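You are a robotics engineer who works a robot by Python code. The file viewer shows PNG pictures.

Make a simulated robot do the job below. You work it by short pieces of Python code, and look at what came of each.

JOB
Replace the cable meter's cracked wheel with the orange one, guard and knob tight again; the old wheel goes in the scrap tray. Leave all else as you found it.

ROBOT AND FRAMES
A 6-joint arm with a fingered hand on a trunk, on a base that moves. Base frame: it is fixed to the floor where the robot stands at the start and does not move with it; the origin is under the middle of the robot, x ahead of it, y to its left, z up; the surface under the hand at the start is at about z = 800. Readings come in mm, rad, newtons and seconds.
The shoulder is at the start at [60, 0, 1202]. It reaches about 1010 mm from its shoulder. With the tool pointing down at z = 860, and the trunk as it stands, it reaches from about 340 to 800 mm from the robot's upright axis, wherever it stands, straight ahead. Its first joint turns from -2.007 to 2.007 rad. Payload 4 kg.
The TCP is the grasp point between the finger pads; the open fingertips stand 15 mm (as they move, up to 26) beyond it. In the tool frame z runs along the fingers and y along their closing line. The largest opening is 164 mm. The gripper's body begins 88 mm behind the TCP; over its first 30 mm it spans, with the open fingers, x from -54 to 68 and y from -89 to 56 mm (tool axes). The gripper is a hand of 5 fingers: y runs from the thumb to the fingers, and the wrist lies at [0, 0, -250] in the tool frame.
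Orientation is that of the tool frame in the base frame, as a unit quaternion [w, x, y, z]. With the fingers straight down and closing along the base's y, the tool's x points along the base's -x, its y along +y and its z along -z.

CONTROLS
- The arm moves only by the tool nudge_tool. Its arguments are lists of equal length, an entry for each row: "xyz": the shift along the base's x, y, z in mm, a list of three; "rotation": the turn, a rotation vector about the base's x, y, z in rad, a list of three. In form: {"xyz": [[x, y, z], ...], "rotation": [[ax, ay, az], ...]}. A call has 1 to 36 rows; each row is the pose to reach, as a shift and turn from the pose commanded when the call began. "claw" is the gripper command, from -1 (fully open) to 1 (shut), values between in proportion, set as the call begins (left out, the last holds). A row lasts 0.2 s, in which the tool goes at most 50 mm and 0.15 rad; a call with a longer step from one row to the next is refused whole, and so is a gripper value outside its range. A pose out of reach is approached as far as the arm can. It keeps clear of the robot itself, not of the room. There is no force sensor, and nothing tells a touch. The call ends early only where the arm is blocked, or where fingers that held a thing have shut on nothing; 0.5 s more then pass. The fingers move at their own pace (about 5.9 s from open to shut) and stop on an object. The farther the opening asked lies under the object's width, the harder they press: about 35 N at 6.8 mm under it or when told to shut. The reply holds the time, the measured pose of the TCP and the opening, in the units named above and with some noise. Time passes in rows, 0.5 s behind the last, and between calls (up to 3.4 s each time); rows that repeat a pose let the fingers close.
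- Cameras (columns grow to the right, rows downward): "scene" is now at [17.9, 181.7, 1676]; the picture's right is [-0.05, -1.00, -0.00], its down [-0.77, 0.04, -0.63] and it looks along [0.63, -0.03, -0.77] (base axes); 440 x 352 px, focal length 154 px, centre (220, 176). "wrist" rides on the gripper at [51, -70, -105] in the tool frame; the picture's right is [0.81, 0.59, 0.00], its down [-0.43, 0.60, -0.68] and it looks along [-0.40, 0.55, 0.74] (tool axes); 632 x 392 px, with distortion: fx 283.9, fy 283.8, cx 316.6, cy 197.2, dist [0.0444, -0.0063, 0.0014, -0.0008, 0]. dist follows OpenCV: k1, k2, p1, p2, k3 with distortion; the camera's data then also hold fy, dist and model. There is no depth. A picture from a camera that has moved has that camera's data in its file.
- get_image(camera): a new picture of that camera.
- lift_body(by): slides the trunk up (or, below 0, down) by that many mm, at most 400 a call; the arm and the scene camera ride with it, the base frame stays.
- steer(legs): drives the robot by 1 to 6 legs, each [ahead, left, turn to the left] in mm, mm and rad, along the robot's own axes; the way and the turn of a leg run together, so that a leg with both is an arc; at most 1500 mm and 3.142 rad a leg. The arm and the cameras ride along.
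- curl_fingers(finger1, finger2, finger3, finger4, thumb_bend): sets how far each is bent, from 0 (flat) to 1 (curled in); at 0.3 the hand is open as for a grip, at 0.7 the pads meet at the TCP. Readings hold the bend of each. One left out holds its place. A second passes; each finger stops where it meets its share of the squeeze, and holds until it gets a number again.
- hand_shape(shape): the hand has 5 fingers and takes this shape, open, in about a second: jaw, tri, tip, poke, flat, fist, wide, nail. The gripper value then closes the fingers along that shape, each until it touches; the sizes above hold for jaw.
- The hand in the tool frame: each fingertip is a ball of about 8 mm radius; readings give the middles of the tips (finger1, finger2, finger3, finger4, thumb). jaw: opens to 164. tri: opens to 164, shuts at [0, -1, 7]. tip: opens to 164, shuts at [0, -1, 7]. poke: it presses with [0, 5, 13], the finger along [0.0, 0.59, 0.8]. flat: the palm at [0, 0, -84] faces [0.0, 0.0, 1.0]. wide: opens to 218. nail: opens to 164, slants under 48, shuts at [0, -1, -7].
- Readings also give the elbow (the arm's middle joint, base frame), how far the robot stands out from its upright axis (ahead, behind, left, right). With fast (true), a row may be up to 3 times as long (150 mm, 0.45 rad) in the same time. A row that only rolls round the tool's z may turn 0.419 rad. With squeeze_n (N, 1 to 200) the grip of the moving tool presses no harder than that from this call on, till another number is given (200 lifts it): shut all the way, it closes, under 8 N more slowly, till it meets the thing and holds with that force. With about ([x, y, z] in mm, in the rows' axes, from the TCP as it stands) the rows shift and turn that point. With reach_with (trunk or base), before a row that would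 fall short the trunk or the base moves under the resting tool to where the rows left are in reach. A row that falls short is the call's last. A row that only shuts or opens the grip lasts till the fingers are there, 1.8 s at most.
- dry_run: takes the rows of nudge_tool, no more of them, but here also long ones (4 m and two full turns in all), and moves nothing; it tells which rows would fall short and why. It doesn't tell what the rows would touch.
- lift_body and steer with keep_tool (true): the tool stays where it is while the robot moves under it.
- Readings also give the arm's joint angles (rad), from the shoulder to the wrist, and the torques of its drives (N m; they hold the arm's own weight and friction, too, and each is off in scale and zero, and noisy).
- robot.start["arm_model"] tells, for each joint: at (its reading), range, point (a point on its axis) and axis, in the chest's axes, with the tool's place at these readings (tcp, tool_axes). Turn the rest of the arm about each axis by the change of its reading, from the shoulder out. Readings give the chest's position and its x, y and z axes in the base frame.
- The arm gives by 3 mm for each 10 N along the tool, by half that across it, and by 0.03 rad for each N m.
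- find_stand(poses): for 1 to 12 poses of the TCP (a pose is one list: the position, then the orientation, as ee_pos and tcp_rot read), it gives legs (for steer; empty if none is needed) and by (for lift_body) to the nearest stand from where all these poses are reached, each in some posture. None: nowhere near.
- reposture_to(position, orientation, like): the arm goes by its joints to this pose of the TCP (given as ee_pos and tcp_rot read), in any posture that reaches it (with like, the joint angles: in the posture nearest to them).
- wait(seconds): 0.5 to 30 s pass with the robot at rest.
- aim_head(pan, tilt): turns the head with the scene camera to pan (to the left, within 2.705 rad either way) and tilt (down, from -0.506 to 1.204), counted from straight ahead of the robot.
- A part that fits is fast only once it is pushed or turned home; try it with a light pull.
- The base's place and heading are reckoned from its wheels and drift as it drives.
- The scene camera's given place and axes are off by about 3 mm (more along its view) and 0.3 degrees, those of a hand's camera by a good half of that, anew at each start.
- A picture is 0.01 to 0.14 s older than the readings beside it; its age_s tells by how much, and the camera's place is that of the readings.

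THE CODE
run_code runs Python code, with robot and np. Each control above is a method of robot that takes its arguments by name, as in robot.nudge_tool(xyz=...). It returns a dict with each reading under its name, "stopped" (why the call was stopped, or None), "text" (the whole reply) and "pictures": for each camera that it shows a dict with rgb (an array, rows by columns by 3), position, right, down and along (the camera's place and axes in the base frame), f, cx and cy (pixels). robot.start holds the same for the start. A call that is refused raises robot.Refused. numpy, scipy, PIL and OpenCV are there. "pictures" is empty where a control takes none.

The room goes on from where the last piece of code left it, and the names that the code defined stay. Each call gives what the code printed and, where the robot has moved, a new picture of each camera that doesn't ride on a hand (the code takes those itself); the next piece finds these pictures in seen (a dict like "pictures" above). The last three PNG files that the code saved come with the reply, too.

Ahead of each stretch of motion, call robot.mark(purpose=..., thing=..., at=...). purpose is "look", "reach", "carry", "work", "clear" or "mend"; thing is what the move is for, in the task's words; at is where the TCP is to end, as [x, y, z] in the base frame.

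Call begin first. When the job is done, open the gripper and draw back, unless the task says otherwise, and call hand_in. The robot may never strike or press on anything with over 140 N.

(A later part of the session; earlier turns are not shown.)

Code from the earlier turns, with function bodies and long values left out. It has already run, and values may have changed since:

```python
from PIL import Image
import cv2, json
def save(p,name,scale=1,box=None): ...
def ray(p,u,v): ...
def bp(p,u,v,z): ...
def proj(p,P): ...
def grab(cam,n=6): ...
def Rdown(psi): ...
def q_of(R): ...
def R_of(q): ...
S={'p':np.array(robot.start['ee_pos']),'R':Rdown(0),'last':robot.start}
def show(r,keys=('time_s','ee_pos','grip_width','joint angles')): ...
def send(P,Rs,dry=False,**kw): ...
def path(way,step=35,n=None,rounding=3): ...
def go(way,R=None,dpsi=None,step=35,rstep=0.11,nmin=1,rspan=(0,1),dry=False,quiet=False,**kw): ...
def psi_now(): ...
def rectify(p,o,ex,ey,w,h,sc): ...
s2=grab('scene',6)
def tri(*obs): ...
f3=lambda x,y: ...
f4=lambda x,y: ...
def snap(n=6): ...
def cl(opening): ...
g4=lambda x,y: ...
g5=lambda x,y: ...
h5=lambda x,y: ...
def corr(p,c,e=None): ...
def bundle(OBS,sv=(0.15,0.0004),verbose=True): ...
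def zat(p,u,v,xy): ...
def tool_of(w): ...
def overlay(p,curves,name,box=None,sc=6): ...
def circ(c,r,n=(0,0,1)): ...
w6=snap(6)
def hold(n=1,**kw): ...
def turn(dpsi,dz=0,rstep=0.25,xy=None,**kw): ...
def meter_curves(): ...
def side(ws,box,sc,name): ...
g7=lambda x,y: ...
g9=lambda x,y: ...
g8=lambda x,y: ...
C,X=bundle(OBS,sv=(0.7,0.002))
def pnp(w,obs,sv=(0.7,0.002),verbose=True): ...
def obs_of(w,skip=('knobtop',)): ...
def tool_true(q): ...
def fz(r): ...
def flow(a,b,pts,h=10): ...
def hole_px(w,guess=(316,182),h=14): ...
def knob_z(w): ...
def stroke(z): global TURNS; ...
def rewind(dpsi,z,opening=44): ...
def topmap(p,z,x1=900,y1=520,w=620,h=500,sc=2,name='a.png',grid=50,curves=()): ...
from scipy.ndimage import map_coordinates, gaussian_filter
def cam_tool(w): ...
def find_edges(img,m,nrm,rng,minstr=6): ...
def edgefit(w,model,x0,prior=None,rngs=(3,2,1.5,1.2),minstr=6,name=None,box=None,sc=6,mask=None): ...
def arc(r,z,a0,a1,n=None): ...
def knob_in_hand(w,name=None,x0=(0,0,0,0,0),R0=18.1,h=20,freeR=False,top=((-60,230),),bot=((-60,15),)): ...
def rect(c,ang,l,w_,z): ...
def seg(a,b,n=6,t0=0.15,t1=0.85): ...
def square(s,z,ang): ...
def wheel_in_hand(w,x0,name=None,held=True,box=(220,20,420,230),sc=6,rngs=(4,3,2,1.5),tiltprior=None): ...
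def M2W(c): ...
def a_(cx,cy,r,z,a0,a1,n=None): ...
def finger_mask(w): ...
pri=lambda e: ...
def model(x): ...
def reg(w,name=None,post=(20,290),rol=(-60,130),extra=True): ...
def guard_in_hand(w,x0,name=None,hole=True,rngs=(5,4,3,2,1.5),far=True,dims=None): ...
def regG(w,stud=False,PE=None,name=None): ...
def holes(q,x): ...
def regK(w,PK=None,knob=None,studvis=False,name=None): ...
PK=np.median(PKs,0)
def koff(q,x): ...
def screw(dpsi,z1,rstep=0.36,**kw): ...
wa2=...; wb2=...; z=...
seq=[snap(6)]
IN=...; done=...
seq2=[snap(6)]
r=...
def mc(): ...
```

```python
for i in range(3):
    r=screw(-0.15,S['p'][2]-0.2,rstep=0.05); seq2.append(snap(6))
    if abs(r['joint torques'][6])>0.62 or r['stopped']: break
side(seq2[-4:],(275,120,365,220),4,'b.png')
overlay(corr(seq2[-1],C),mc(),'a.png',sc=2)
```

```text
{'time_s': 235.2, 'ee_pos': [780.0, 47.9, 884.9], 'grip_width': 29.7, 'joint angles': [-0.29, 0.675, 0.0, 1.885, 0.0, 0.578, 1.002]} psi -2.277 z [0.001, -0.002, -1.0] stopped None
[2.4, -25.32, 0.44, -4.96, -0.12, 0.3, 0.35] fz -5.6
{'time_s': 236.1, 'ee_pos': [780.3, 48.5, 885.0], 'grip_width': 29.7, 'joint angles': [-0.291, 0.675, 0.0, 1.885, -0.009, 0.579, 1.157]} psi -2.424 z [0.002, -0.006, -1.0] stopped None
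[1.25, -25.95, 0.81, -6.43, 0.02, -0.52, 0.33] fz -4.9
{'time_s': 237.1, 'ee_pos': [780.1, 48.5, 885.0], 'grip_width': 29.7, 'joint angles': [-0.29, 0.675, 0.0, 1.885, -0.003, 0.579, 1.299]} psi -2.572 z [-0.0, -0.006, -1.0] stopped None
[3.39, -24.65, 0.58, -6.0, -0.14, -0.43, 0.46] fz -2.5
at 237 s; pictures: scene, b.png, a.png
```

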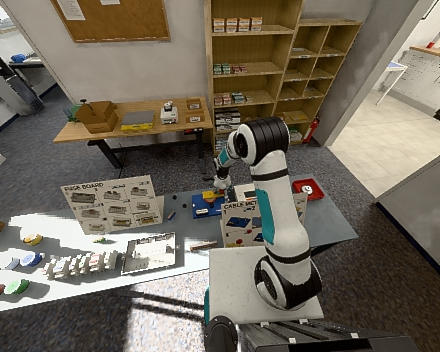

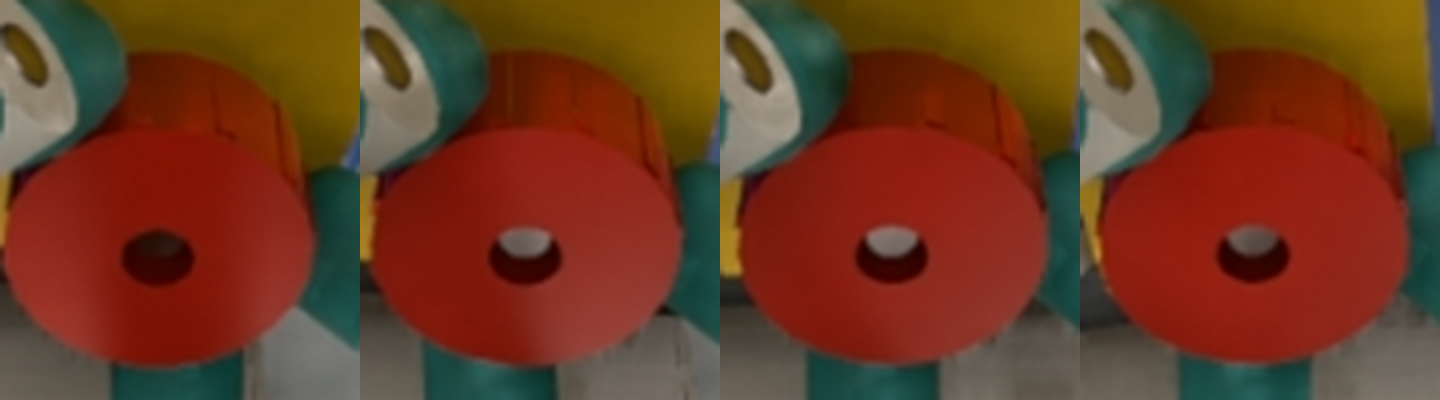

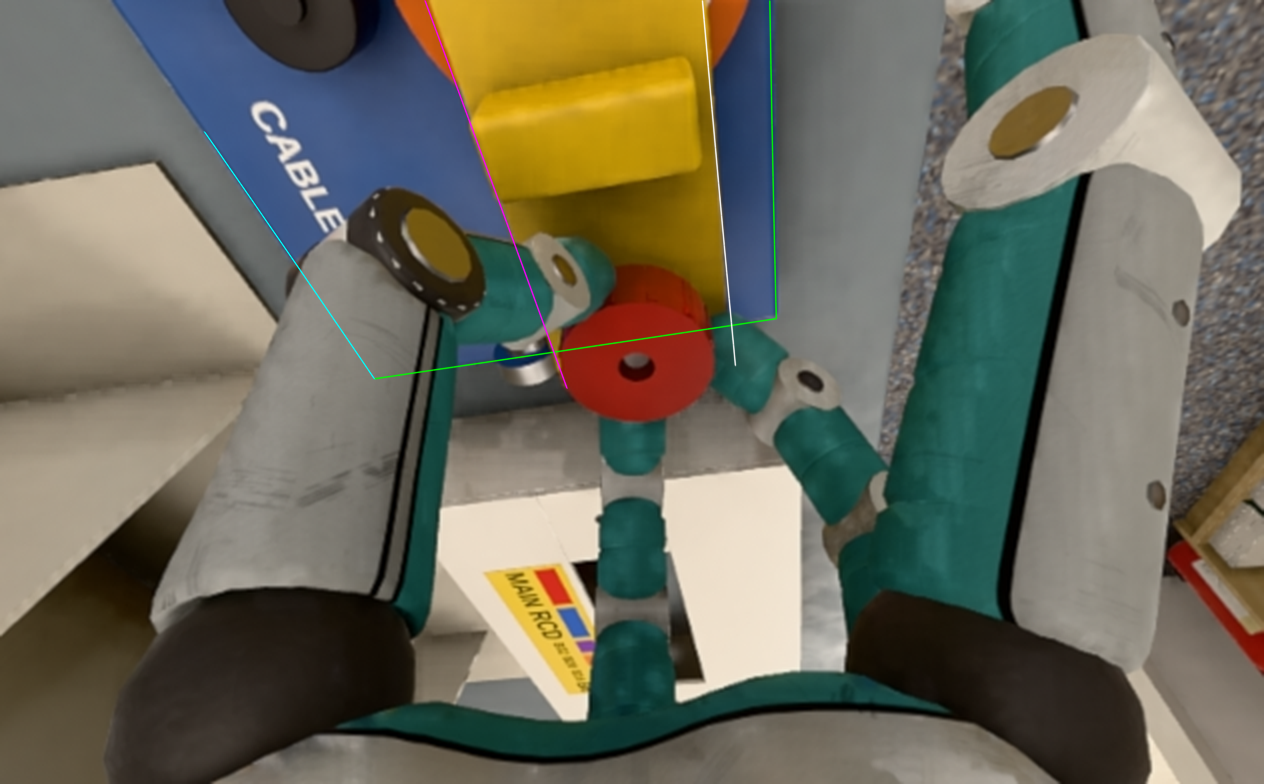

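```python
def unwrap(w):
    x=knob_in_hand(w,R0=18.3,h=16.2,x0=(0.5,0.5,-1,0,0))[0]; q=cam_tool(w)
    A,Z=np.meshgrid(np.deg2rad(np.arange(-80,20,0.1)),np.arange(-2,17,0.2))
    P=np.stack([18.3*np.cos(A)+x[0],18.3*np.sin(A)+x[1],Z+x[2]],-1)
    m=proj(q,P.reshape(-1,3)).reshape(A.shape+(2,)).astype(np.float32)
    im=cv2.remap(w['rgb'][...,0].astype(np.float32),m[...,0]-.5,m[...,1]-.5,cv2.INTER_CUBIC)
    im=np.clip(128+(im-gaussian_filter(im,(1,25)))*7,0,255).astype(np.uint8); print(x); return im
Image.fromarray(np.vstack([unwrap(w) for w in seq+seq2])).save('a.png')
```

```text
[-0.873  0.88  -1.459  0.011 -0.013]
[-0.728  1.335 -1.121 -0.009  0.   ]
[-0.333  1.297 -1.006  0.01  -0.001]
[-0.411  0.36  -1.393  0.009 -0.007]
[-0.771  0.576 -2.274  0.008 -0.005]
[-0.888  0.781 -1.794  0.017 -0.009]
[-0.591  0.665 -2.075  0.009  0.   ]
[ 0.168  1.184 -1.851  0.01  -0.001]
[ 0.778  1.657 -1.634  0.008  0.004]
[ 0.88   1.719 -1.488  0.009 -0.001]
at 237 s; pictures: a.png
```

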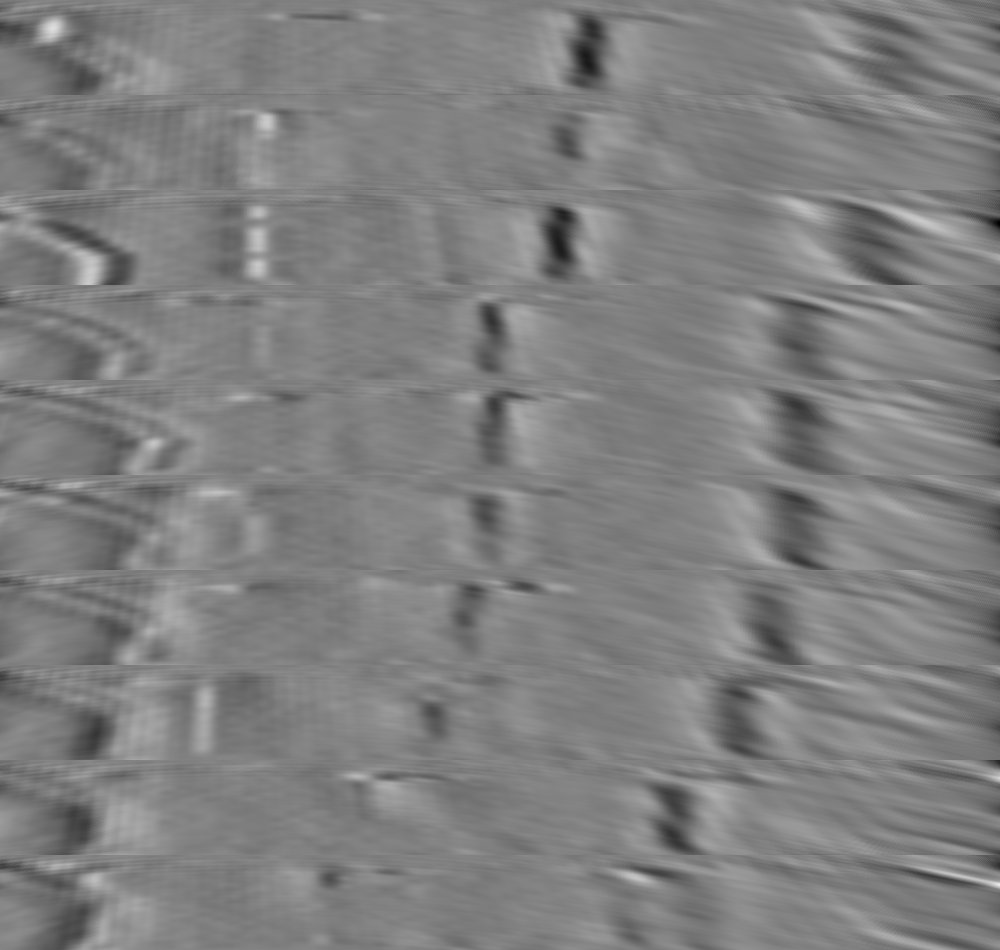

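```python
for i in range(2):
    r=screw(-0.17,S['p'][2]-0.1,rstep=0.06); seq2.append(snap(8)); print(r['fingertips'])
    if abs(r['joint torques'][6])>0.6 or r['stopped']: break
Image.fromarray(np.vstack([unwrap(w) for w in seq2[-5:]])).save('b.png')
overlay(corr(seq2[-1],C),mc(),'a.png',sc=2)
```

```text
{'time_s': 238.2, 'ee_pos': [780.4, 48.8, 885.1], 'grip_width': 29.7, 'joint angles': [-0.288, 0.675, 0.0, 1.883, 0.003, 0.581, 1.464]} psi -2.745 z [-0.002, 0.002, -1.0] stopped None
[3.78, -24.42, 0.56, -5.68, -0.15, -0.33, 0.56] fz -2.3
[[88.7, -29.0, 5.1], [16.3, 15.0, 6.0], [-12.2, 18.0, 5.0], [-89.2, -28.5, 4.4], [-0.2, -20.8, 5.1]]
{'time_s': 239.4, 'ee_pos': [779.6, 49.0, 885.9], 'grip_width': 29.8, 'joint angles': [-0.29, 0.674, 0.0, 1.887, 0.003, 0.578, 1.632]} psi -2.911 z [-0.0, 0.002, -1.0] stopped None
[3.94, -24.34, 0.66, -5.98, -0.02, -0.48, 0.67] fz -1.8
[[88.7, -29.0, 5.1], [17.6, 14.5, 5.5], [-9.1, 18.9, 5.2], [-89.2, -28.5, 4.4], [0.0, -21.6, 5.5]]
[ 0.168  1.184 -1.851  0.01  -0.001]
[ 0.778  1.657 -1.634  0.008  0.004]
[ 0.88   1.719 -1.488  0.009 -0.001]
[ 0.764  1.544 -1.413 -0.009 -0.009]
[ 1.359  1.707 -1.578 -0.006 -0.011]
at 239 s; pictures: scene, b.png, a.png
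```

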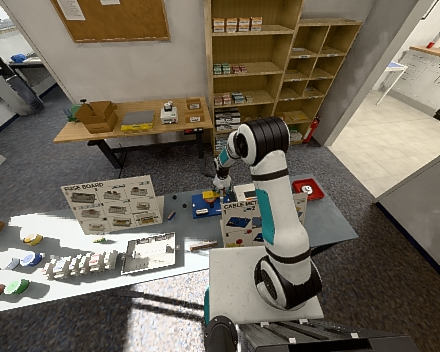

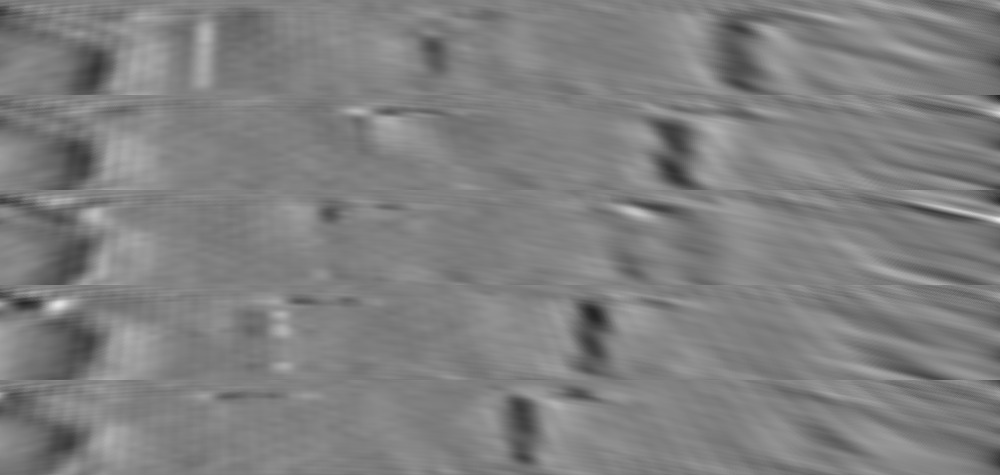

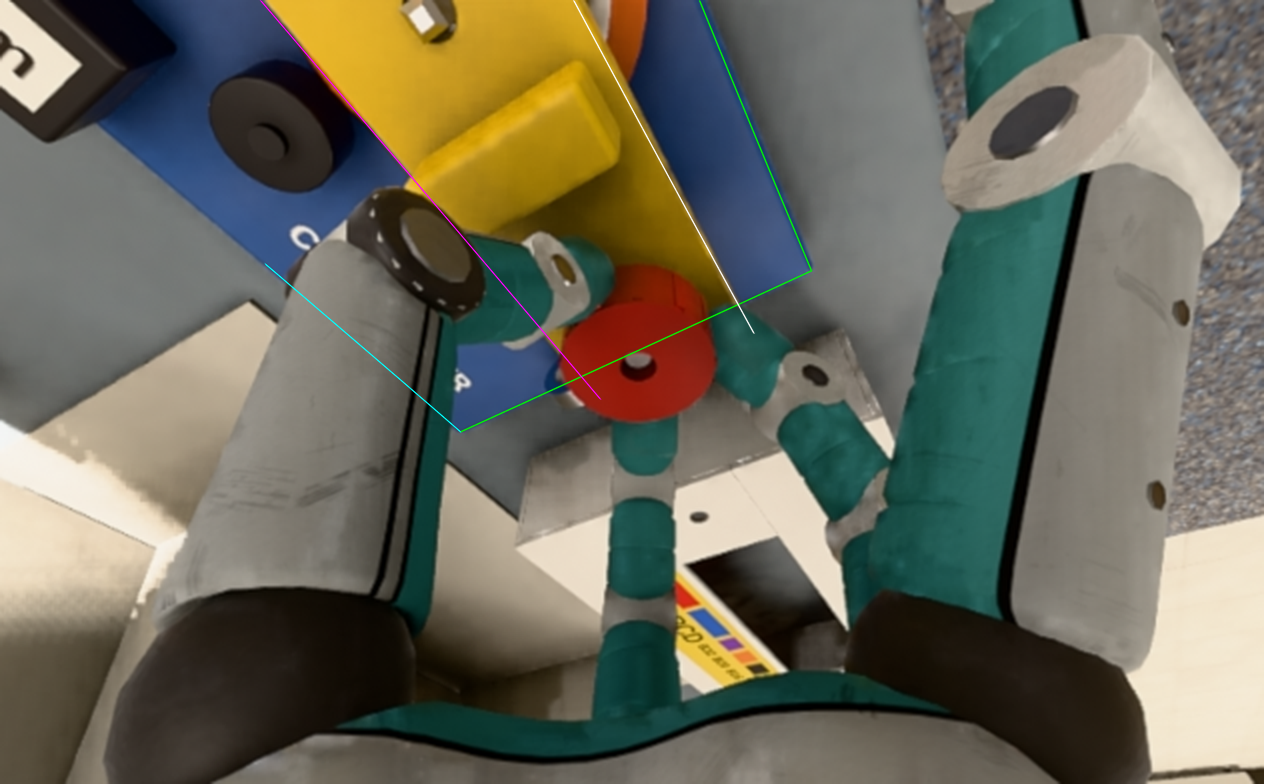

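```python
robot.mark(purpose='clear',thing='knob',at=[778,90,1030])
r=send([S['p'],S['p']+[0,0,1.5]],[np.zeros(3)]*2,claw=cl(44)); show(r); print(r['joint torques'])
w70=snap(8)
if r['grip_width']<40: r=hold(1,claw=cl(44)); show(r)
r=go([S['p']+[0,0,22]],step=9)
r=go([S['p']+[0,0,40],[778,100,1030]],step=14,claw=-1)
w71=snap(8); s9=grab('scene',10)
save(w71,'a.png',2); side([w6,w70],(275,120,365,220),7,'b.png')
a=rectify(s2,[960,520,806],[0,-1,0],[-1,0,0],1200,550,1.2); b=rectify(s9,[960,520,806],[0,-1,0],[-1,0,0],1200,550,1.2); Image.fromarray(np.vstack([a,b])).save('c.png')
```

```text
{'time_s': 241.7, 'ee_pos': [779.8, 47.7, 886.6], 'grip_width': 44.3, 'joint angles': [-0.288, 0.674, 0.0, 1.885, 0.002, 0.581, 1.651]} psi -2.927 z [0.0, 0.0, -1.0] stopped None
[0.38, -22.22, 0.74, -4.56, 0.14, -0.13, -0.06]
{'time_s': 242.7, 'ee_pos': [780.3, 47.5, 908.0], 'grip_width': 44.3, 'joint angles': [-0.288, 0.625, 0.0, 1.894, 0.0, 0.62, 1.651]} psi -2.927 z [0.002, 0.0, -1.0] stopped None
{'time_s': 245.2, 'ee_pos': [778.5, 99.1, 1029.5], 'grip_width': 163.9, 'joint angles': [-0.384, 0.429, 0.0, 1.824, 0.0, 0.885, 1.747]} psi -2.927 z [0.0, 0.0, -1.0] stopped None
at 245 s; pictures: scene, a.png, b.png, c.png
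```

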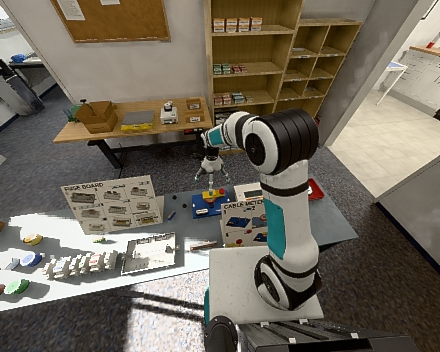

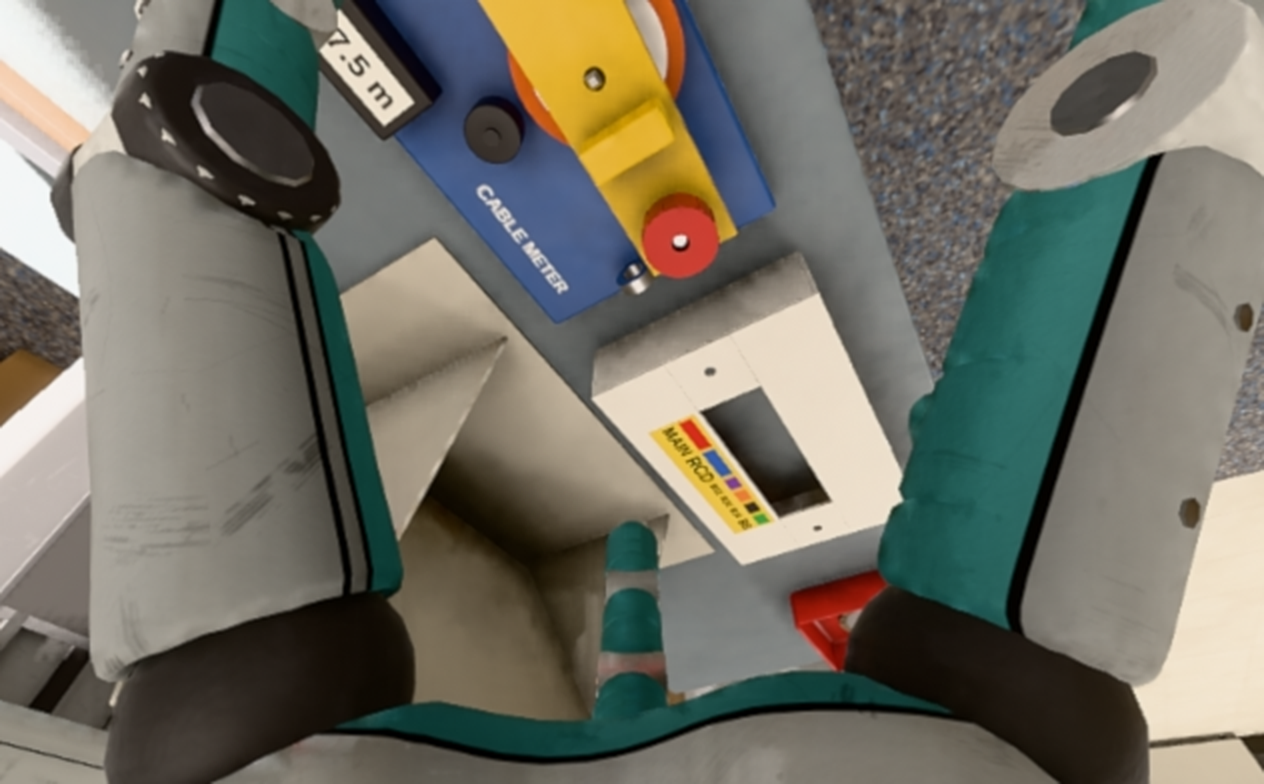

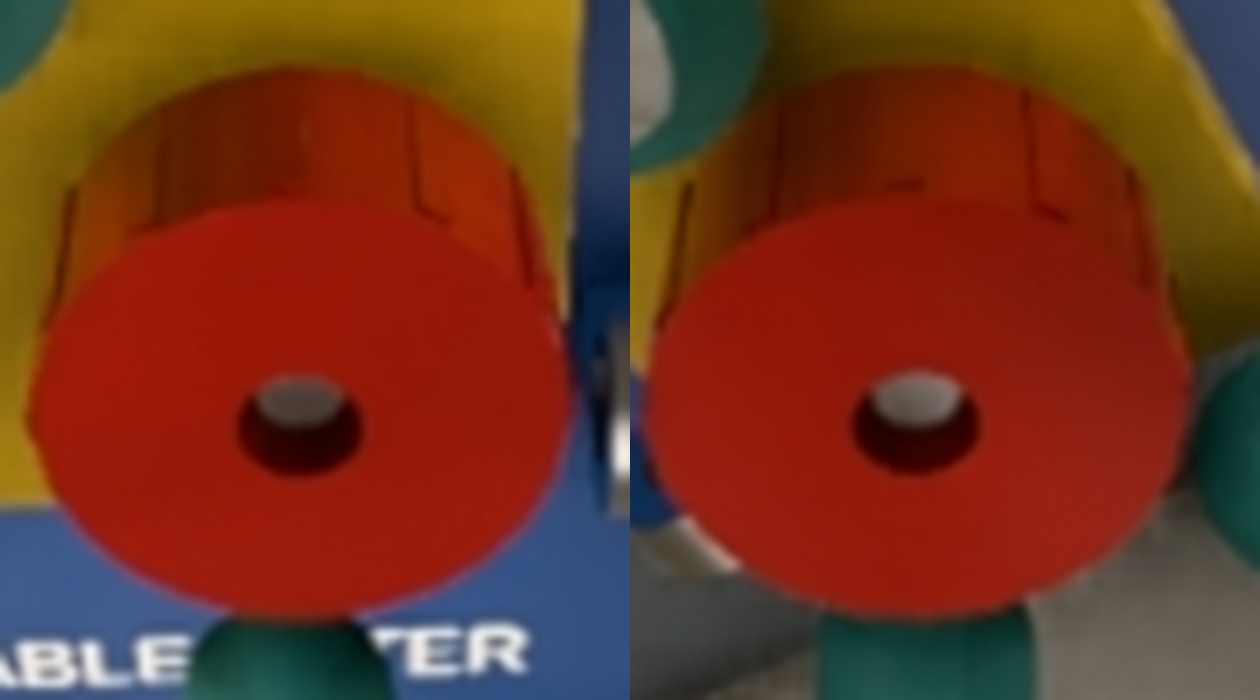

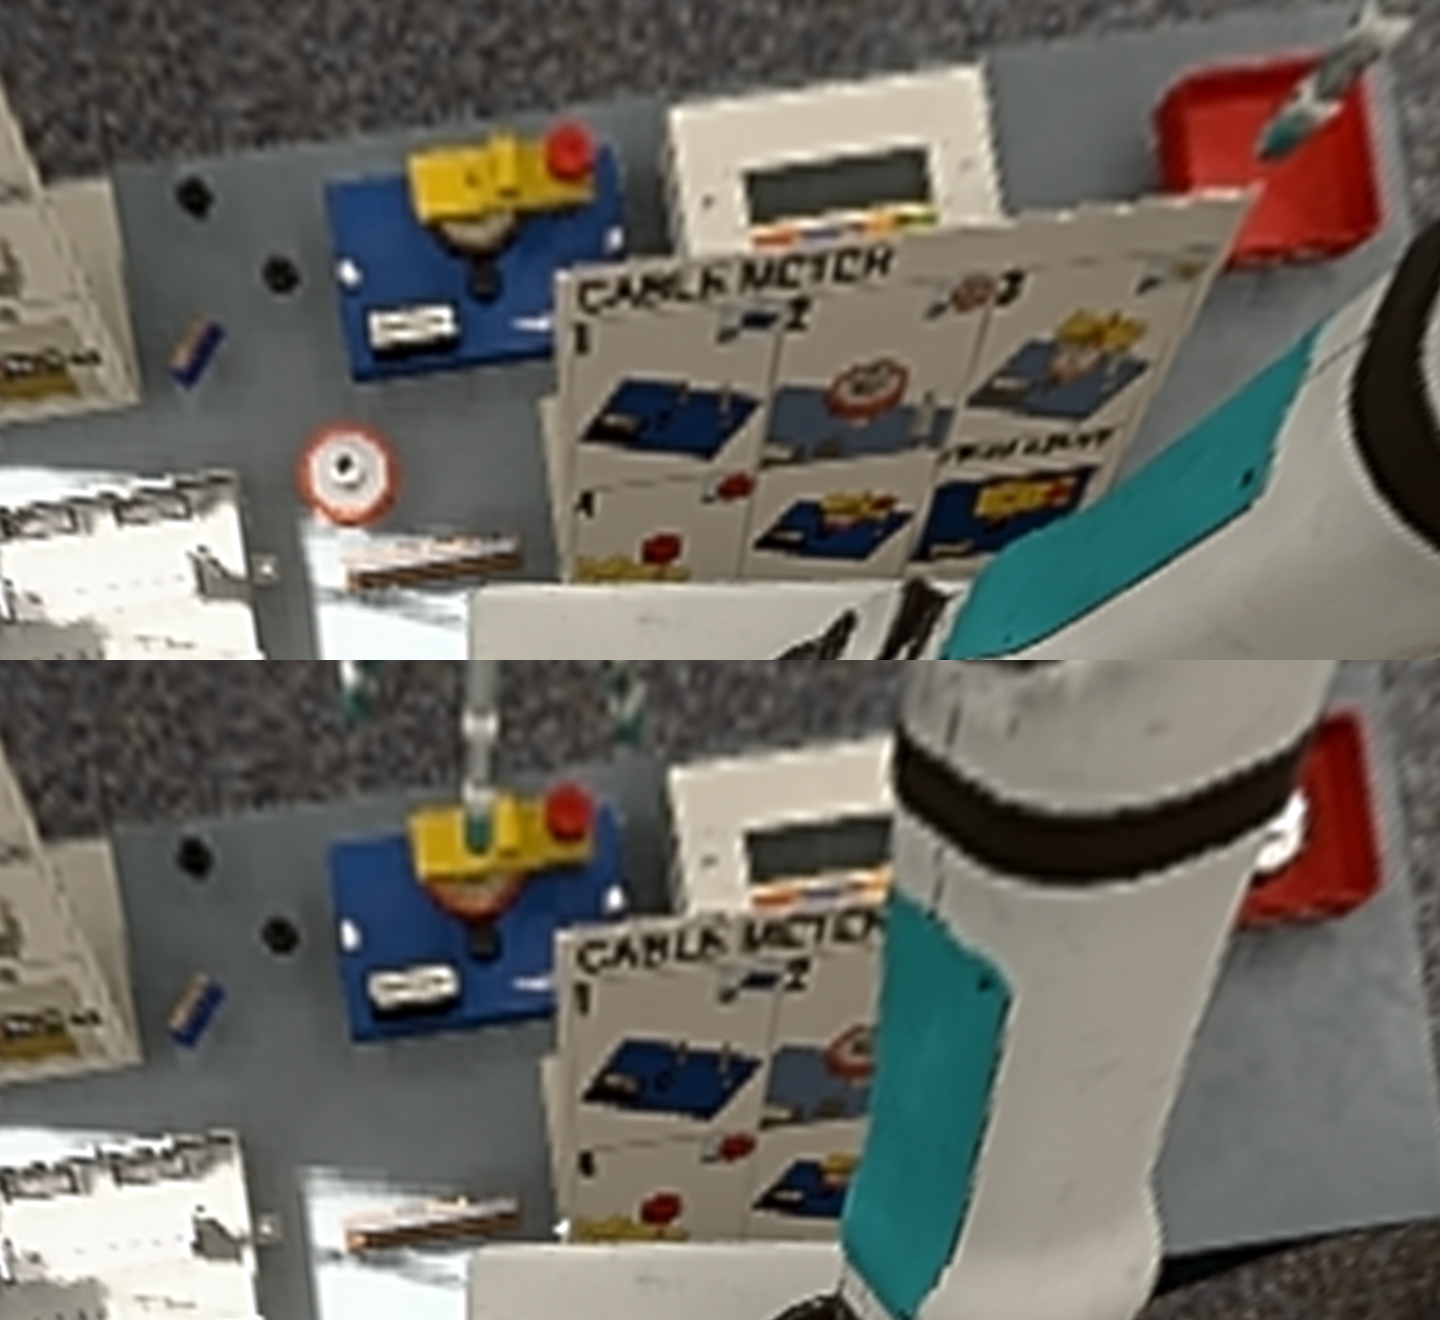

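Request:
hand_in()

```text
Handed in.
```

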